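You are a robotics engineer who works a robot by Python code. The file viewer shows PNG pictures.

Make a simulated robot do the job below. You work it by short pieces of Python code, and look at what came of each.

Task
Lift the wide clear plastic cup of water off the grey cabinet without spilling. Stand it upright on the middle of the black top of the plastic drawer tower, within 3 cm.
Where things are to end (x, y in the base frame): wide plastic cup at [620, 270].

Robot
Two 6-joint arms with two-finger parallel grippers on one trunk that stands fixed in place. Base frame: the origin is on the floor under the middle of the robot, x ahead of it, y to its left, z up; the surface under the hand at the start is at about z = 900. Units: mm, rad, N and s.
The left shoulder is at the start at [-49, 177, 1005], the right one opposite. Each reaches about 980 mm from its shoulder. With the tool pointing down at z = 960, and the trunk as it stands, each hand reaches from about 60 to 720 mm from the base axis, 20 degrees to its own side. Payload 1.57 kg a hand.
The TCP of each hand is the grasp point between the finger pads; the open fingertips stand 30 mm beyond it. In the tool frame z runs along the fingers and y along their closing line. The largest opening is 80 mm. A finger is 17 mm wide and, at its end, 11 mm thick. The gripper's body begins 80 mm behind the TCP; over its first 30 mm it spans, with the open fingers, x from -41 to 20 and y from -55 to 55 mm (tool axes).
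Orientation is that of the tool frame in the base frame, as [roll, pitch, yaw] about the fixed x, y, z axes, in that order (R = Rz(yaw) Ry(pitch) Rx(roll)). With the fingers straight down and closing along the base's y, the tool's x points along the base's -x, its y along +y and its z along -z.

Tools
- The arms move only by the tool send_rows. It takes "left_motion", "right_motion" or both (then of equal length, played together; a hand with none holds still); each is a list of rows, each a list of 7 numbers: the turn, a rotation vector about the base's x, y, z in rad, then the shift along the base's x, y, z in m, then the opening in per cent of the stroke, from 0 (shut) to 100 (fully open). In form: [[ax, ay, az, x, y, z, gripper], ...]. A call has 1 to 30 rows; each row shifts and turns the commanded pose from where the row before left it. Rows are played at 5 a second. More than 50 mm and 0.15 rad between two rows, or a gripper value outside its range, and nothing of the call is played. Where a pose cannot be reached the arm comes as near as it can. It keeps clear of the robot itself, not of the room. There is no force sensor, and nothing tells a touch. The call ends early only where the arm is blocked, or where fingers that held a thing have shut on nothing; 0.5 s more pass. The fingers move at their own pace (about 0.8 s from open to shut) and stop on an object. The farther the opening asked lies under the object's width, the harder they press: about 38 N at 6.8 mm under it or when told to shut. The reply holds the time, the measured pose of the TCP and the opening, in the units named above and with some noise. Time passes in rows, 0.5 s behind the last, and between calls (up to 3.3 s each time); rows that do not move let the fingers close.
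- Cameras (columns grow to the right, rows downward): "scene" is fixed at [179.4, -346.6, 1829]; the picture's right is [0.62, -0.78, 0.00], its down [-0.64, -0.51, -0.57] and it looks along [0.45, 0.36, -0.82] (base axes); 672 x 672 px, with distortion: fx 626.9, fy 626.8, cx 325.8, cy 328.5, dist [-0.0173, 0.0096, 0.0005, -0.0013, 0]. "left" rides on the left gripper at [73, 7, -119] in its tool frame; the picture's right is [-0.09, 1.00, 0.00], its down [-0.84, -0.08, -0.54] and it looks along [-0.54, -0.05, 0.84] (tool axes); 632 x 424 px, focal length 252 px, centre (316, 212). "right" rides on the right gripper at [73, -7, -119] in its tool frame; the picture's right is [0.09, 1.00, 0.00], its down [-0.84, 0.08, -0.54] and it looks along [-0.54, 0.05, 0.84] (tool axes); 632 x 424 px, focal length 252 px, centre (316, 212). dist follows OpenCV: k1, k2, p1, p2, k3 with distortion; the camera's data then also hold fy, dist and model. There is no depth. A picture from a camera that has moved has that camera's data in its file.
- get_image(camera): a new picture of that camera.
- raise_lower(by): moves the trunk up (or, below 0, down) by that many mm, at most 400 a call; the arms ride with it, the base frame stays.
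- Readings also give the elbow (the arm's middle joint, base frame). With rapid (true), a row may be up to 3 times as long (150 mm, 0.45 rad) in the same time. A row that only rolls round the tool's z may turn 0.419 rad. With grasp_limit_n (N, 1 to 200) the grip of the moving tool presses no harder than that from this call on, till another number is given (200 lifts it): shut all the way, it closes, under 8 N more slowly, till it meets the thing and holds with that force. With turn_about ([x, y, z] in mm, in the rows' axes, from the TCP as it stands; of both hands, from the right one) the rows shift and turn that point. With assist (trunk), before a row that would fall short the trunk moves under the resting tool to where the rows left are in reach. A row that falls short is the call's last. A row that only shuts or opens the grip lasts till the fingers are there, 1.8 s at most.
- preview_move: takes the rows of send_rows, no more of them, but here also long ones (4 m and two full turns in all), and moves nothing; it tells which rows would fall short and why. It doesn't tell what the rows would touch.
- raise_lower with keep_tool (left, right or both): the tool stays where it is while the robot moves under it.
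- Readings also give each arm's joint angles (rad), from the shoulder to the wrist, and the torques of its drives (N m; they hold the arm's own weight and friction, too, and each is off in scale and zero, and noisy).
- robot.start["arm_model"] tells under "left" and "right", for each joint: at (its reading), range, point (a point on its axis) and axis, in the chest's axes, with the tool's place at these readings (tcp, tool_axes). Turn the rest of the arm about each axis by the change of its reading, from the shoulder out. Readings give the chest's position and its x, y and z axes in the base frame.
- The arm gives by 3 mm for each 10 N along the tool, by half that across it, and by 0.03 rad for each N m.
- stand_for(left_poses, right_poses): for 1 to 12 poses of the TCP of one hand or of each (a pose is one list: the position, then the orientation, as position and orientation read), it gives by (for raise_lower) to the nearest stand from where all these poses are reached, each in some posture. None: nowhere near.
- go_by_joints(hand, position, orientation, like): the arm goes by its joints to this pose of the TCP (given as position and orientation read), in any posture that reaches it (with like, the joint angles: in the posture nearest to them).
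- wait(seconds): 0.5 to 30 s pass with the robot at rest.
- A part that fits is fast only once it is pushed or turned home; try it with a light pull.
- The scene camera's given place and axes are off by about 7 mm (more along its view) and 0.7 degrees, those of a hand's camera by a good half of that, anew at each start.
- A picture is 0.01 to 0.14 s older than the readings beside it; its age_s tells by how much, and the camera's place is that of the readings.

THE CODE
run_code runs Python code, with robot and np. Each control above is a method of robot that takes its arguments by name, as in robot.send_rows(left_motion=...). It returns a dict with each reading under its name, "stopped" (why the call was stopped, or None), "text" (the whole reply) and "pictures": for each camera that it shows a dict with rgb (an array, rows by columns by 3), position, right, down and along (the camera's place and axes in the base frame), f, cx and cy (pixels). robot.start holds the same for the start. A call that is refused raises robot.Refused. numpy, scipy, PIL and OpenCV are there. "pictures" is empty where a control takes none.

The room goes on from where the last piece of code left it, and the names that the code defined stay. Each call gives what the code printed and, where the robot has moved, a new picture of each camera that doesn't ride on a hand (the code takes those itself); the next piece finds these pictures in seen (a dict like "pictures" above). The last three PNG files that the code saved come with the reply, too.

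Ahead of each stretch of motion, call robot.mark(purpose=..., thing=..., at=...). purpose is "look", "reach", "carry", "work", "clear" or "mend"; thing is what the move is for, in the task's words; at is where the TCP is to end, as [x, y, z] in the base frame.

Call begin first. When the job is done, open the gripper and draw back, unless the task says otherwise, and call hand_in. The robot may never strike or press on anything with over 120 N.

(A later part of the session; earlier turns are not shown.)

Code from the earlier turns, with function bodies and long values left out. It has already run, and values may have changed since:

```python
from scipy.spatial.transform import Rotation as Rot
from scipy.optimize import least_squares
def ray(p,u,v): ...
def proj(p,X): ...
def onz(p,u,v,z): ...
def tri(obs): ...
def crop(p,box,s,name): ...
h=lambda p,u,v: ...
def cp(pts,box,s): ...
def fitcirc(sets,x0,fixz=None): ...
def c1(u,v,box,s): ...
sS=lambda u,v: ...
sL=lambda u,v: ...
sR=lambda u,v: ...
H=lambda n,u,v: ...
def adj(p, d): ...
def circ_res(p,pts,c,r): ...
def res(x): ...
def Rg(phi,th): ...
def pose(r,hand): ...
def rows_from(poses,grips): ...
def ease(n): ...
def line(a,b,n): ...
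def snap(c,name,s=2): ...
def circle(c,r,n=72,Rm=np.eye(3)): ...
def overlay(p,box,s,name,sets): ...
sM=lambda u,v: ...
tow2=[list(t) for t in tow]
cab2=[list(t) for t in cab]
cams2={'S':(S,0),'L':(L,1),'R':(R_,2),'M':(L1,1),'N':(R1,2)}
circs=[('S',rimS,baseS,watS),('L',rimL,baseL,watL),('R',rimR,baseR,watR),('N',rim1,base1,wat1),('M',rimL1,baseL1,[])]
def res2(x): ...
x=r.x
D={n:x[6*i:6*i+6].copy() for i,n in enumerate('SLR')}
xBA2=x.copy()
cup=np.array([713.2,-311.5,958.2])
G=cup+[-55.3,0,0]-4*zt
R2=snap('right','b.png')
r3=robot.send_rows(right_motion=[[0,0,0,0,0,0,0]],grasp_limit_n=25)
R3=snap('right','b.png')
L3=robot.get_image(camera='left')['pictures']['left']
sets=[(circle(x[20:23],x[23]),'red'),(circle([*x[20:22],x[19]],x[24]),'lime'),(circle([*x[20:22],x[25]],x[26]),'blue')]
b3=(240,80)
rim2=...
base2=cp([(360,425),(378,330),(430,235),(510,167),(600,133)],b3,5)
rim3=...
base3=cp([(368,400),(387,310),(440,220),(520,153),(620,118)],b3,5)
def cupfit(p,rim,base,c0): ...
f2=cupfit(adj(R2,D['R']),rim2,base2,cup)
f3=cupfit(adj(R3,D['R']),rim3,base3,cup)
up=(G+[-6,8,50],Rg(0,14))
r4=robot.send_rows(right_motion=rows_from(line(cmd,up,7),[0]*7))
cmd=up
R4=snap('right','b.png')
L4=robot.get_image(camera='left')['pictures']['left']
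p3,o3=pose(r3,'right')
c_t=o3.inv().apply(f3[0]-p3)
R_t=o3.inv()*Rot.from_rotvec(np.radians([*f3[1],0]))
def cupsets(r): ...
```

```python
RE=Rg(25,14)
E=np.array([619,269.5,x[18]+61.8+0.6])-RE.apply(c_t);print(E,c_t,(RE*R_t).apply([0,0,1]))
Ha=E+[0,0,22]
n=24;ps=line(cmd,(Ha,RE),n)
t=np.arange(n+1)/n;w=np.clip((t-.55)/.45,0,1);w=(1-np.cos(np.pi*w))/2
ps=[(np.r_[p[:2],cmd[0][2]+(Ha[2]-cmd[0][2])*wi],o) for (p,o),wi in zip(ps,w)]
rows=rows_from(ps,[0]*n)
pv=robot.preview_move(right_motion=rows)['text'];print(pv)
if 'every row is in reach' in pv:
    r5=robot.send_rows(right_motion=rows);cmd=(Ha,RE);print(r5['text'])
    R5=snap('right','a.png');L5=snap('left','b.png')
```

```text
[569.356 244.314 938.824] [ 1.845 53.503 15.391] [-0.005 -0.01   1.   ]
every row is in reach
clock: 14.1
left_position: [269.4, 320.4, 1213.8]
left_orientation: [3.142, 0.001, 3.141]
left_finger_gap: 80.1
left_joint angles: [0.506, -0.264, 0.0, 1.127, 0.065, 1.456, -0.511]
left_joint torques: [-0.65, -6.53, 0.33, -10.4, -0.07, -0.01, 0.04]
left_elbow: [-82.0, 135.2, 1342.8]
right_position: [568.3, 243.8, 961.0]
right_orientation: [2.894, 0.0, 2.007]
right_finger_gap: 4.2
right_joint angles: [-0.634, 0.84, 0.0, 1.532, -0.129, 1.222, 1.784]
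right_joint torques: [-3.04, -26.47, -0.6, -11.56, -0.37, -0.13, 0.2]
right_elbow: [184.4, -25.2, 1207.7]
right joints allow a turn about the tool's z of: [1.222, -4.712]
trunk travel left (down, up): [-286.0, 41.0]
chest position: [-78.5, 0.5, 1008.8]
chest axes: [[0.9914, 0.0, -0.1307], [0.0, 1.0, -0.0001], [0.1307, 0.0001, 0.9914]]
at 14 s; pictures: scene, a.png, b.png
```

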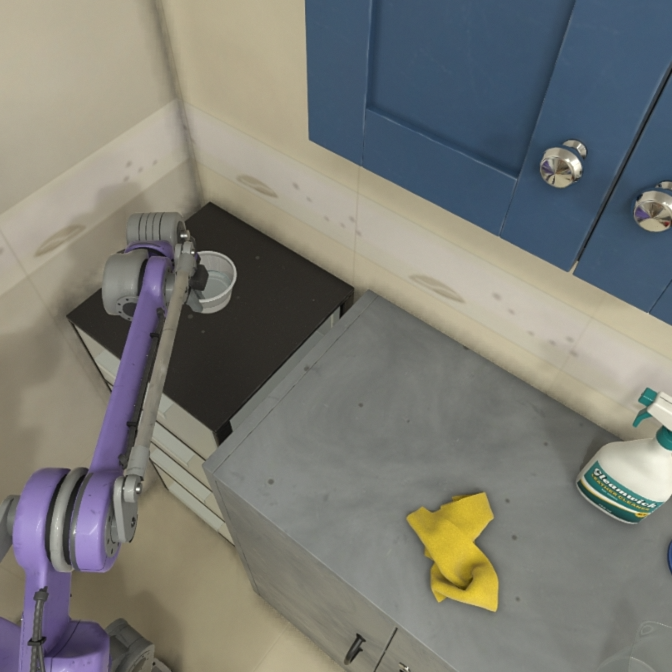

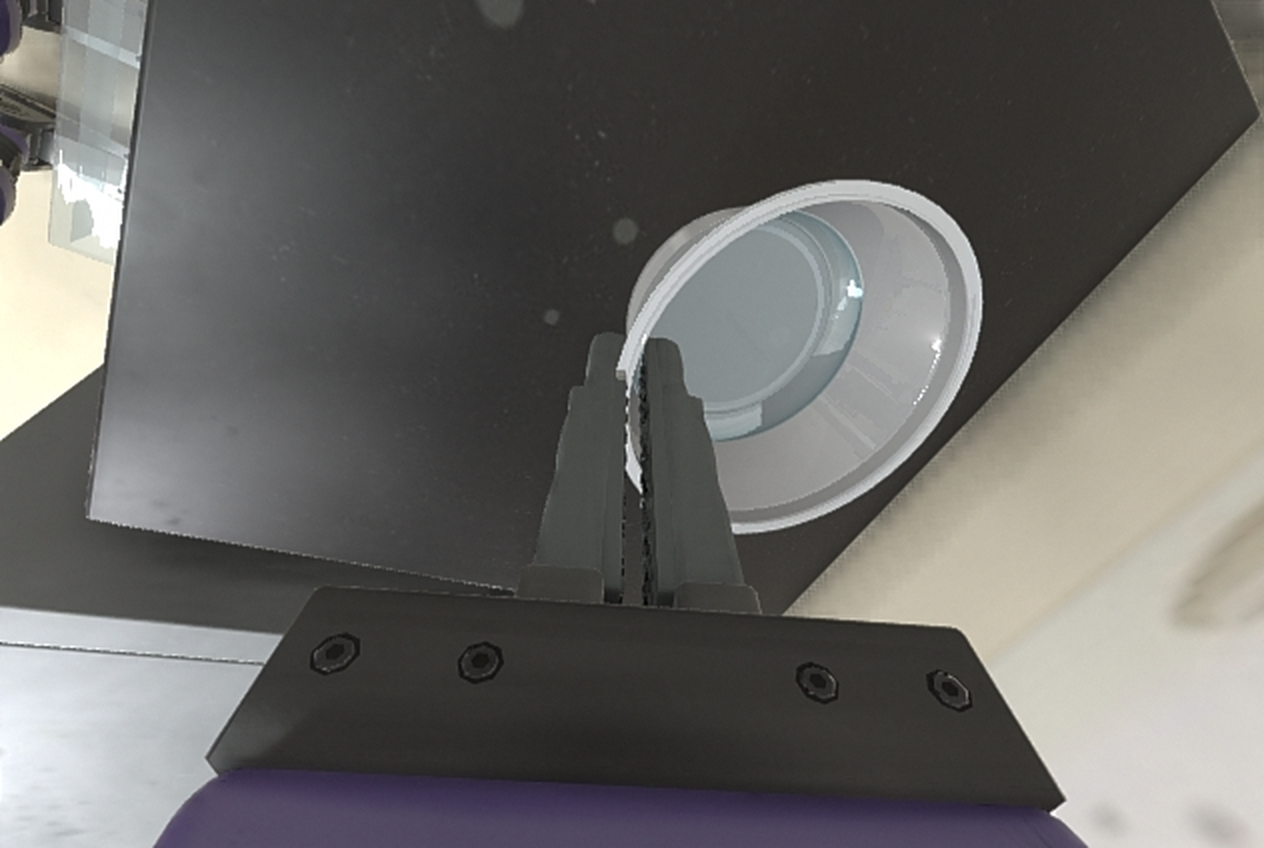

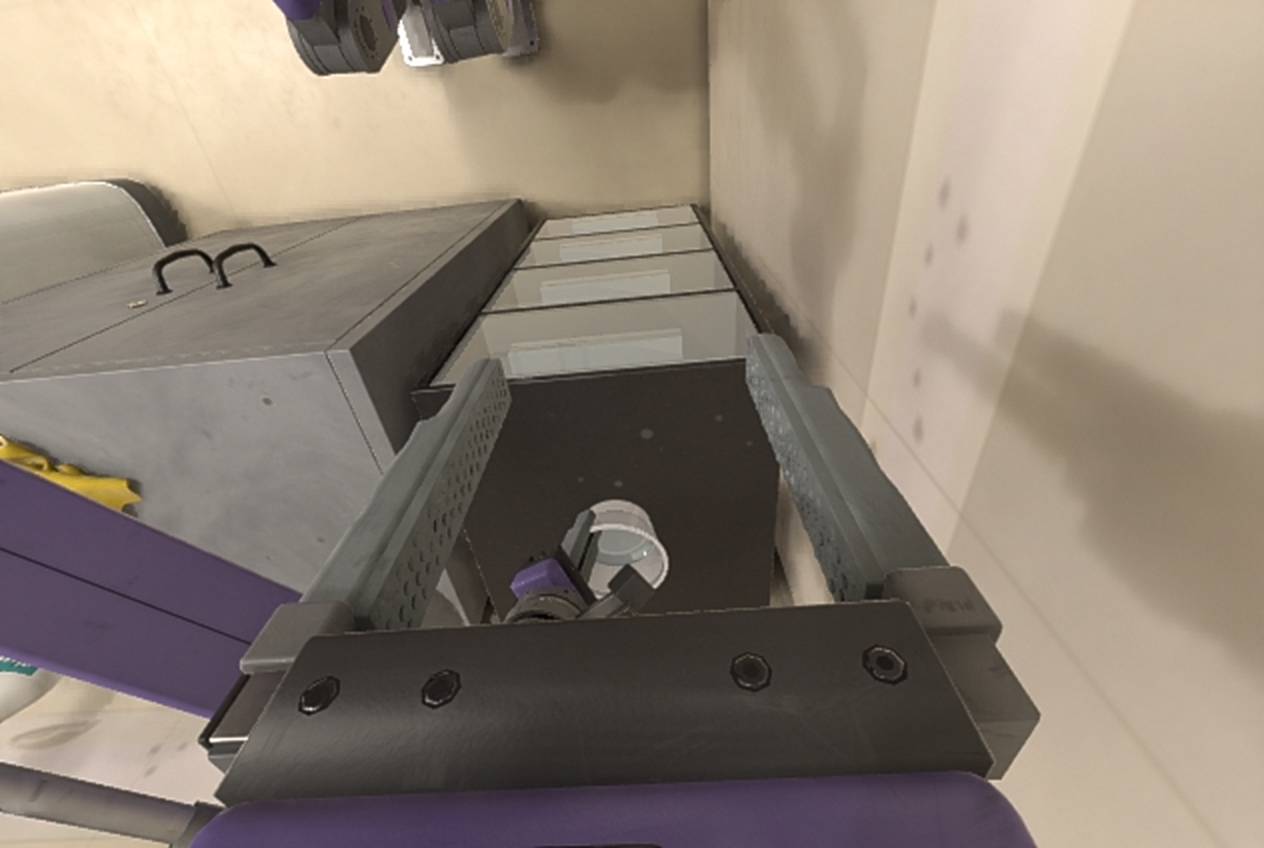

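```python
def avgcam(c,n=6):
    ps=[robot.get_image(camera=c)['pictures'][c] for _ in range(n)]
    q=dict(ps[-1])
    for k in('position','right','down','along'):q[k]=np.mean([p[k] for p in ps],0)
    return q
R5a=avgcam('right')
cams2['O']=(R5a,2);cams2['P']=(R2,2)
tow2[0].append(H('O',90,519));tow2[2].append(H('O',1261,113));tow2[4].append(H('O',624.5,231));tow2[5].append(H('O',551.5,317))
cab2[1].append(H('P',363,526));cab2[2].append(H('P',465.5,447));cab2[5].append(H('P',189,630))
circs.append(('P',rim2,base2,[]))
r=least_squares(res2,xBA2,x_scale='jac');x=r.x
print(x[:18].reshape(3,6));print(x[18:27],np.std(r.fun))
cov=np.linalg.pinv(r.jac.T@r.jac);print(np.sqrt(np.diag(cov))[18:27])
D={n:x[6*i:6*i+6].copy() for i,n in enumerate('SLR')}
Q=x[28:].reshape(-1,2);print(Q[:3],(Q[0]+Q[2])/2)
f5=cupfit(adj(R5a,D['R']),rim3,base3,[619,270,958]);print(f5,'gap',f5[0][2]-61.8-x[18])
f2=cupfit(adj(R2,D['R']),rim2,base2,cup);print(f2,'gap on the cabinet (should be 0)',f2[0][2]-61.8-x[19])
crop(R5a,(240,80,500,320),5,'a.png')
```

```text
[[ 2.222 -0.405 -0.575 -0.004  0.004  0.006]
 [ 3.097 -2.527 -3.731 -0.004 -0.003  0.002]
 [-1.269  0.683  1.87  -0.     0.004 -0.007]]
[ 877.009  896.951  713.067 -311.621  960.462   56.29    39.394  922.363   44.065] 0.9951072389224508
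[1.4   1.361 0.55  0.46  1.385 0.204 0.419 1.549 0.314]
[[428.004  76.425]
 [426.652 462.874]
 [813.368 464.42 ]] [620.686 270.423]
(array([614.187, 268.766, 960.013]), array([ 0.963, -0.577]), np.float64(0.9674950536579626)) gap 21.204056982219868
(array([ 714.344, -311.407,  960.001]), array([-0.265, -0.619]), np.float64(1.0270768708629219)) gap on the cabinet (should be 0) 1.2498115201283326
at 14 s; pictures: a.png
```

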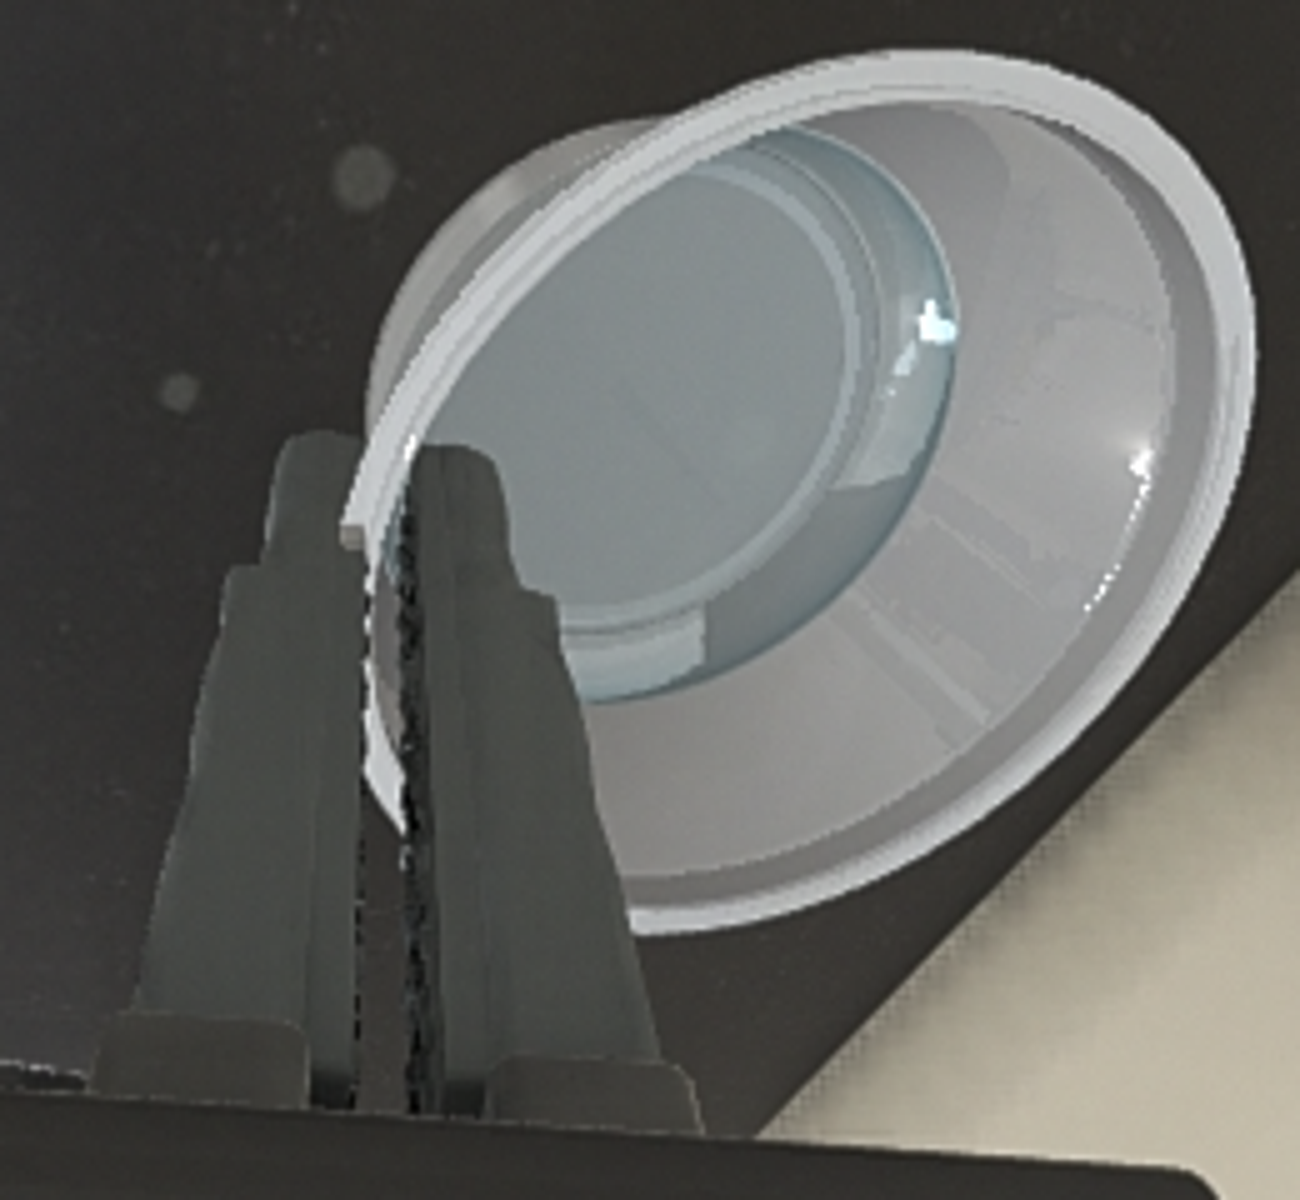

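```python
E2=cmd[0]+[4,1,-22]
robot.mark(purpose='carry',thing='wide clear plastic cup of water',at=[float(v) for v in E2])
sz=[0,.1,.33,.6,.8,.91,.97,1];sx=[0,.2,.55,.85,1,1,1,1]
ps=[(cmd[0]+(E2-cmd[0])*[a,a,b],RE) for a,b in zip(sx,sz)]
r6=robot.send_rows(right_motion=rows_from(ps,[0]*7));cmd=(E2,RE)
print(E2,r6['right_position'],r6['right_orientation'],r6['right_finger_gap'],r6['right_joint torques'],r6['stopped'])
R6=avgcam('right');crop(R6,(240,80,500,320),5,'a.png')
print(R6['position']-R5a['position'],R6['along'],R5a['along'])
L6=avgcam('left');crop(L6,(240,220,360,320),9,'b.png')
```

```text
[573.356 245.314 938.824] [572.8, 244.3, 941.5] [2.887, 0.0, 2.007] 4.2 [-3.04, -24.03, -0.5, -8.3, -0.27, 0.57, 0.29] None
[  2.7   0.3 -19.3] [ 0.465 -0.379 -0.8  ] [ 0.458 -0.381 -0.803]
at 16 s; pictures: scene, a.png, b.png
```

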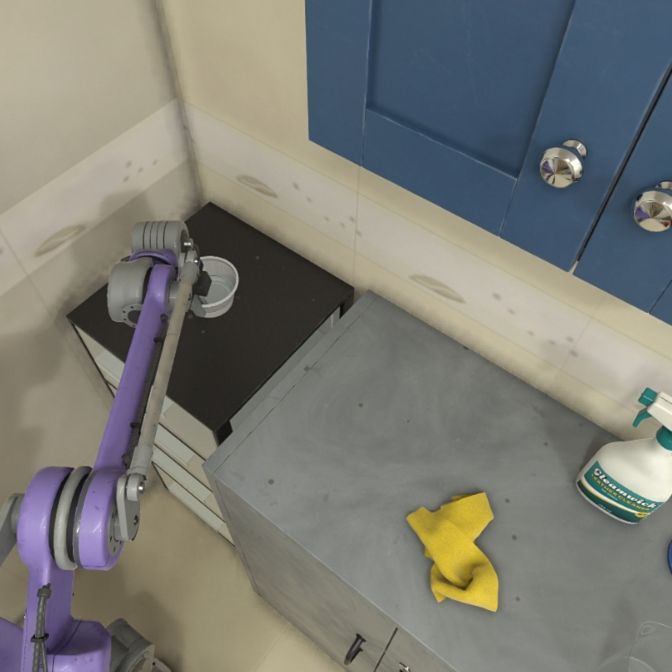

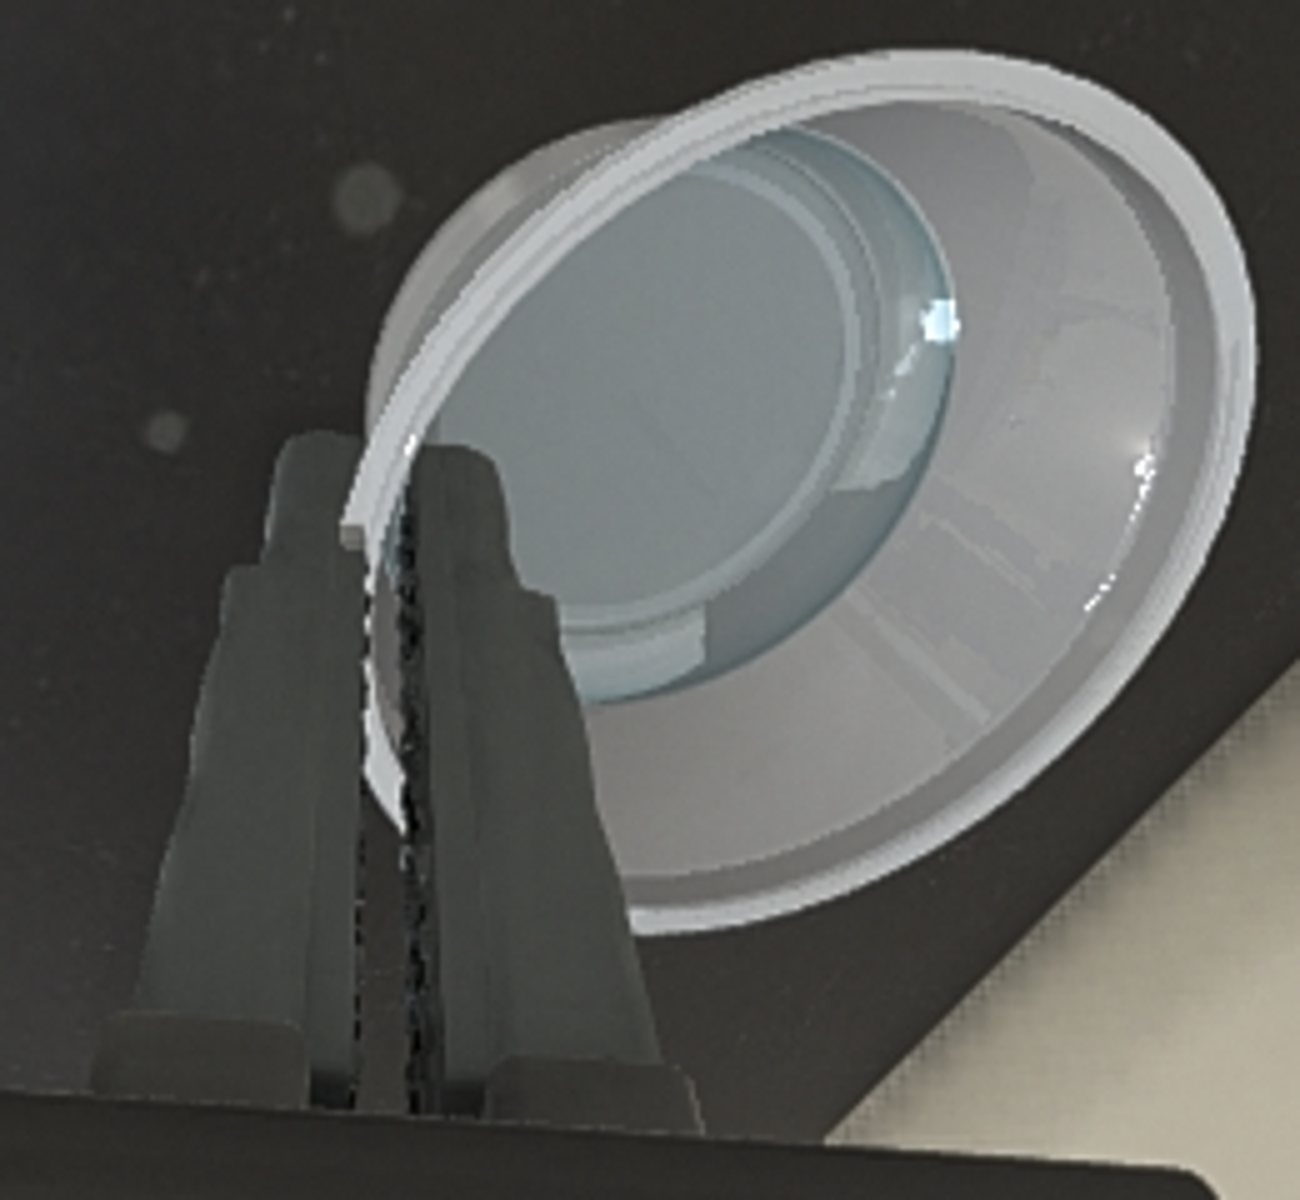

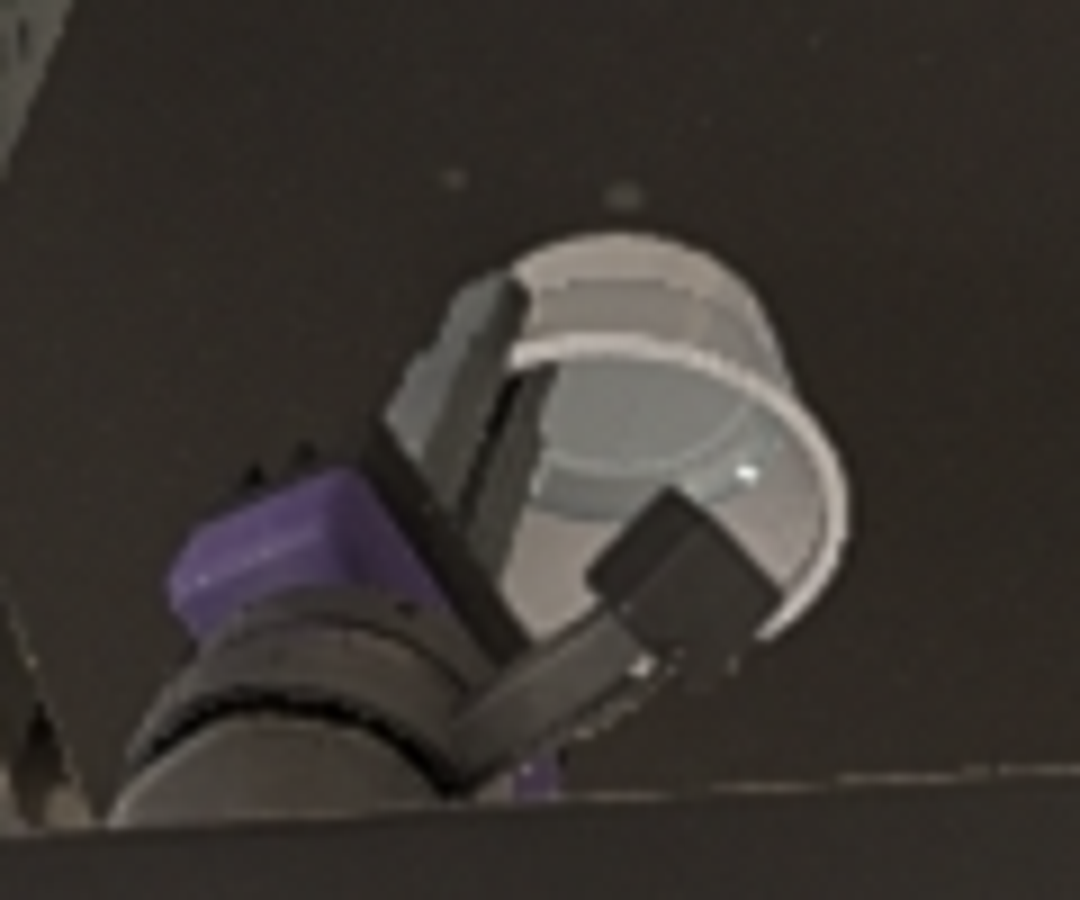

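```python
ze=RE.as_matrix()[:,2]
p0=cmd[0]+[0,0,2];pc=p0-100*ze;pe=p0-115*ze+[-30,-25,0]
robot.mark(purpose='clear',thing='wide clear plastic cup of water',at=[float(v) for v in pe])
ps=[cmd,(cmd[0]+[0,0,1.5],RE),(p0,RE),(p0,RE),(p0,RE)]+[((1-s)**2*p0+2*s*(1-s)*pc+s*s*pe,RE) for s in ease(9)[1:]]
rows=rows_from(ps,[18,30,42,45]+[45]*9)
pv=robot.preview_move(right_motion=rows)['text'];print(pv)
if 'every row is in reach' in pv:
    r7=robot.send_rows(right_motion=rows);cmd=(pe,RE);print(r7['text'])
    R7=avgcam('right');L7=avgcam('left');S7=avgcam('scene',1)
    sets=[(circle([620,270,x[18]+63],56.3),'red'),(circle([620,270,x[18]],39.4),'lime'),(circle([620,270,x[18]+x[25]-x[19]],x[26]),'blue')]
    overlay(adj(R7,D['R']),(250,20,510,260),5,'a.png',sets)
    overlay(adj(L7,D['L']),(240,220,360,320),9,'b.png',sets)
    overlay(adj(S7,D['S']),(50,180,370,450),4,'c.png',sets[:1])
```

```text
every row is in reach
clock: 18.8
left_position: [270.2, 320.2, 1214.7]
left_orientation: [3.142, 0.001, 3.141]
left_finger_gap: 80.1
left_joint angles: [0.506, -0.264, 0.0, 1.127, 0.065, 1.456, -0.511]
left_joint torques: [-0.5, -6.82, -0.14, -10.22, -0.07, -0.01, 0.05]
left_elbow: [-82.0, 135.2, 1342.8]
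right_position: [517.0, 208.0, 1051.0]
right_orientation: [2.894, 0.003, 2.007]
right_finger_gap: 36.6
right_joint angles: [-0.648, 0.571, 0.0, 1.456, -0.136, 1.223, 1.798]
right_joint torques: [-3.28, -22.08, -0.47, -11.45, -0.29, 0.03, 0.25]
right_elbow: [136.0, -65.5, 1271.6]
right joints allow a turn about the tool's z of: [1.222, -4.712]
trunk travel left (down, up): [-286.0, 41.0]
chest position: [-78.5, 0.4, 1008.8]
chest axes: [[0.9914, 0.0, -0.1307], [0.0, 1.0, 0.0], [0.1307, 0.0, 0.9914]]
at 19 s; pictures: scene, a.png, b.png, c.png
```

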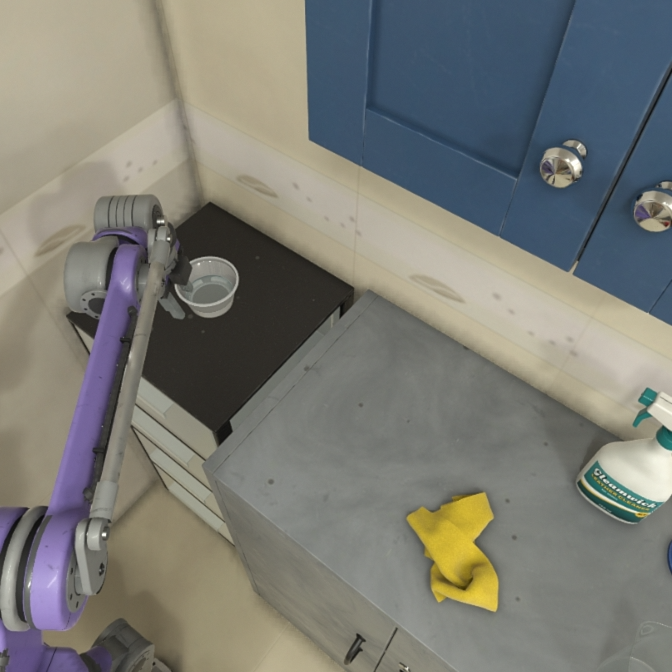

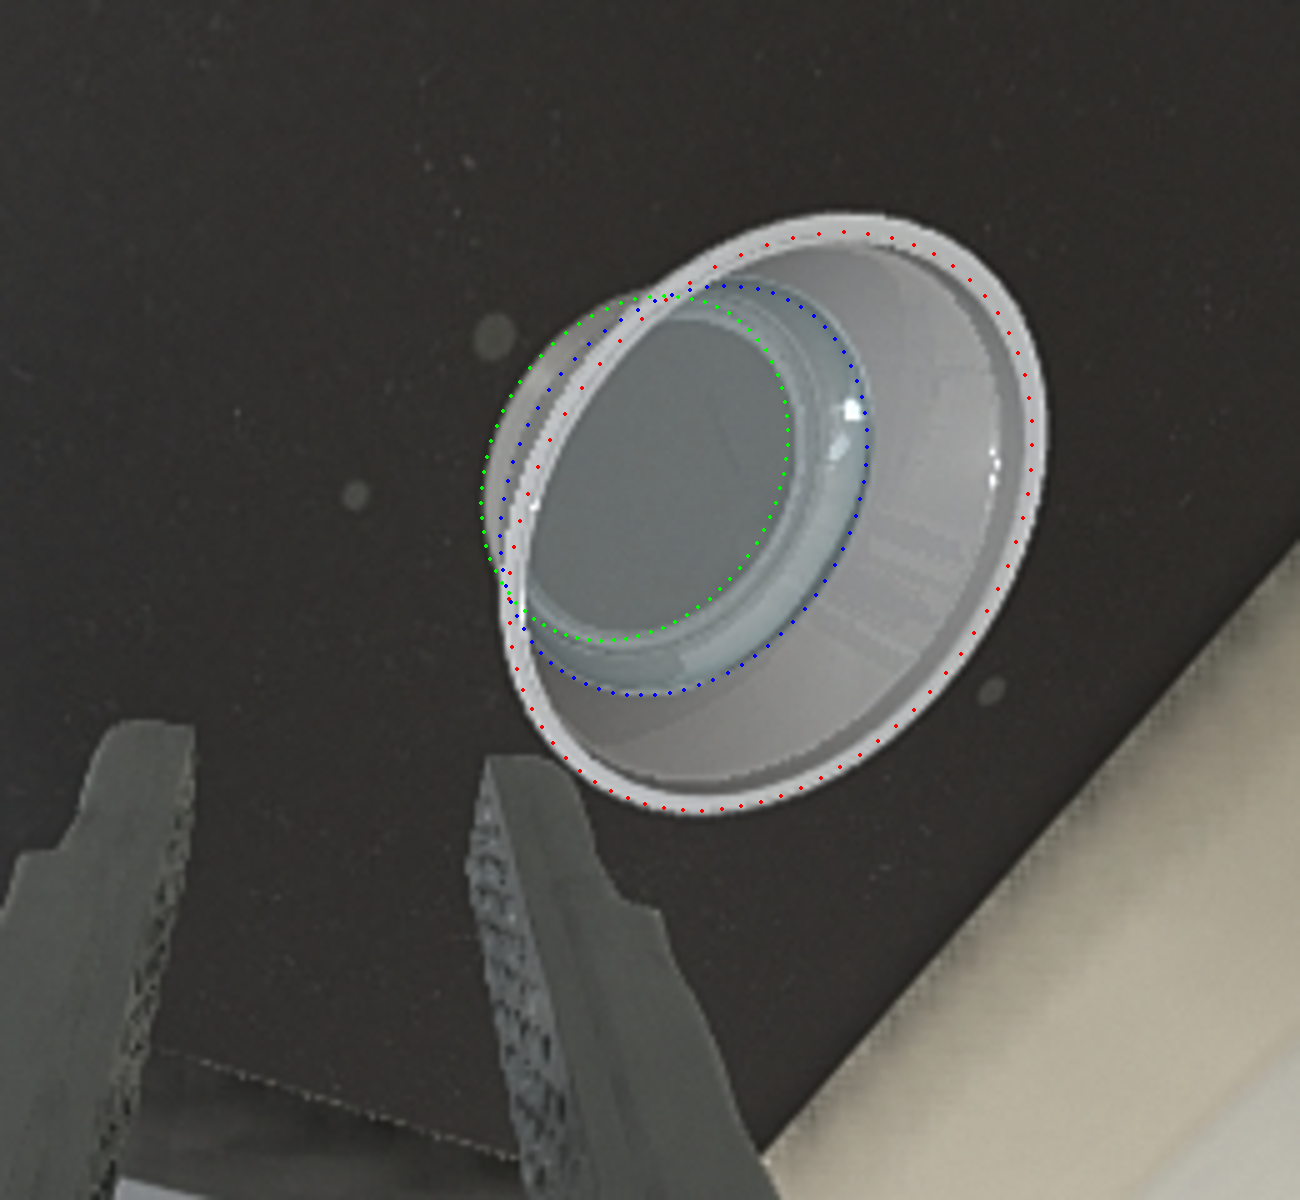

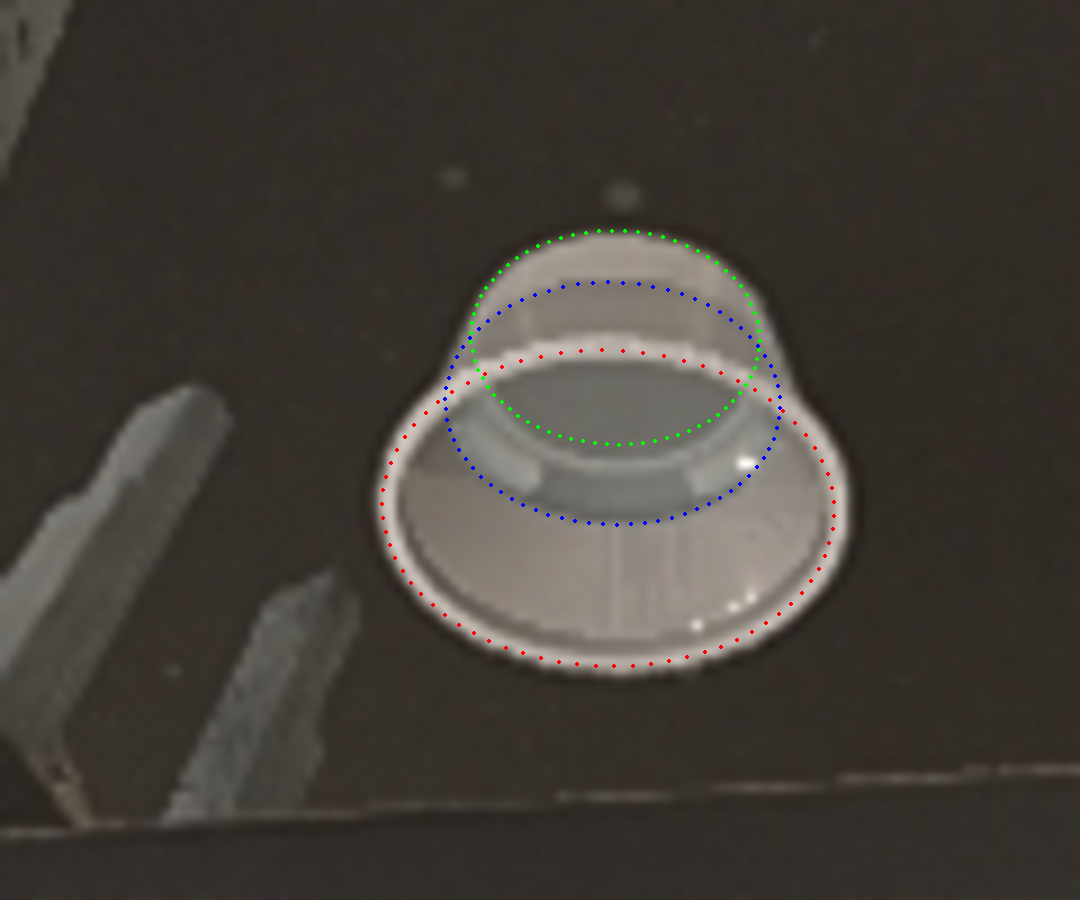

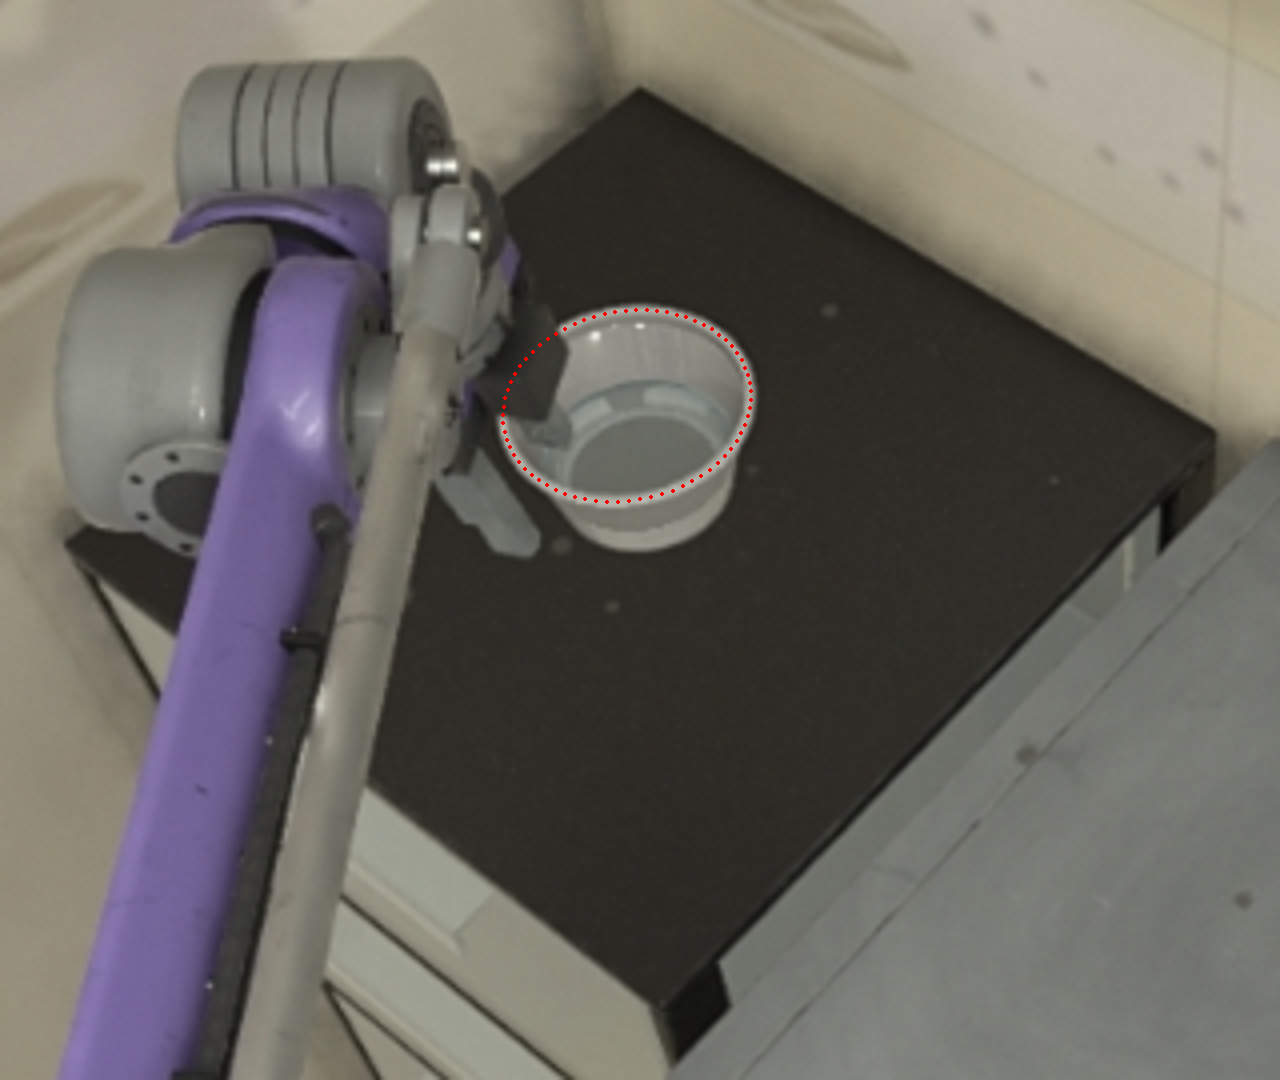

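Request:
hand_in()

```text
Handed in.
```

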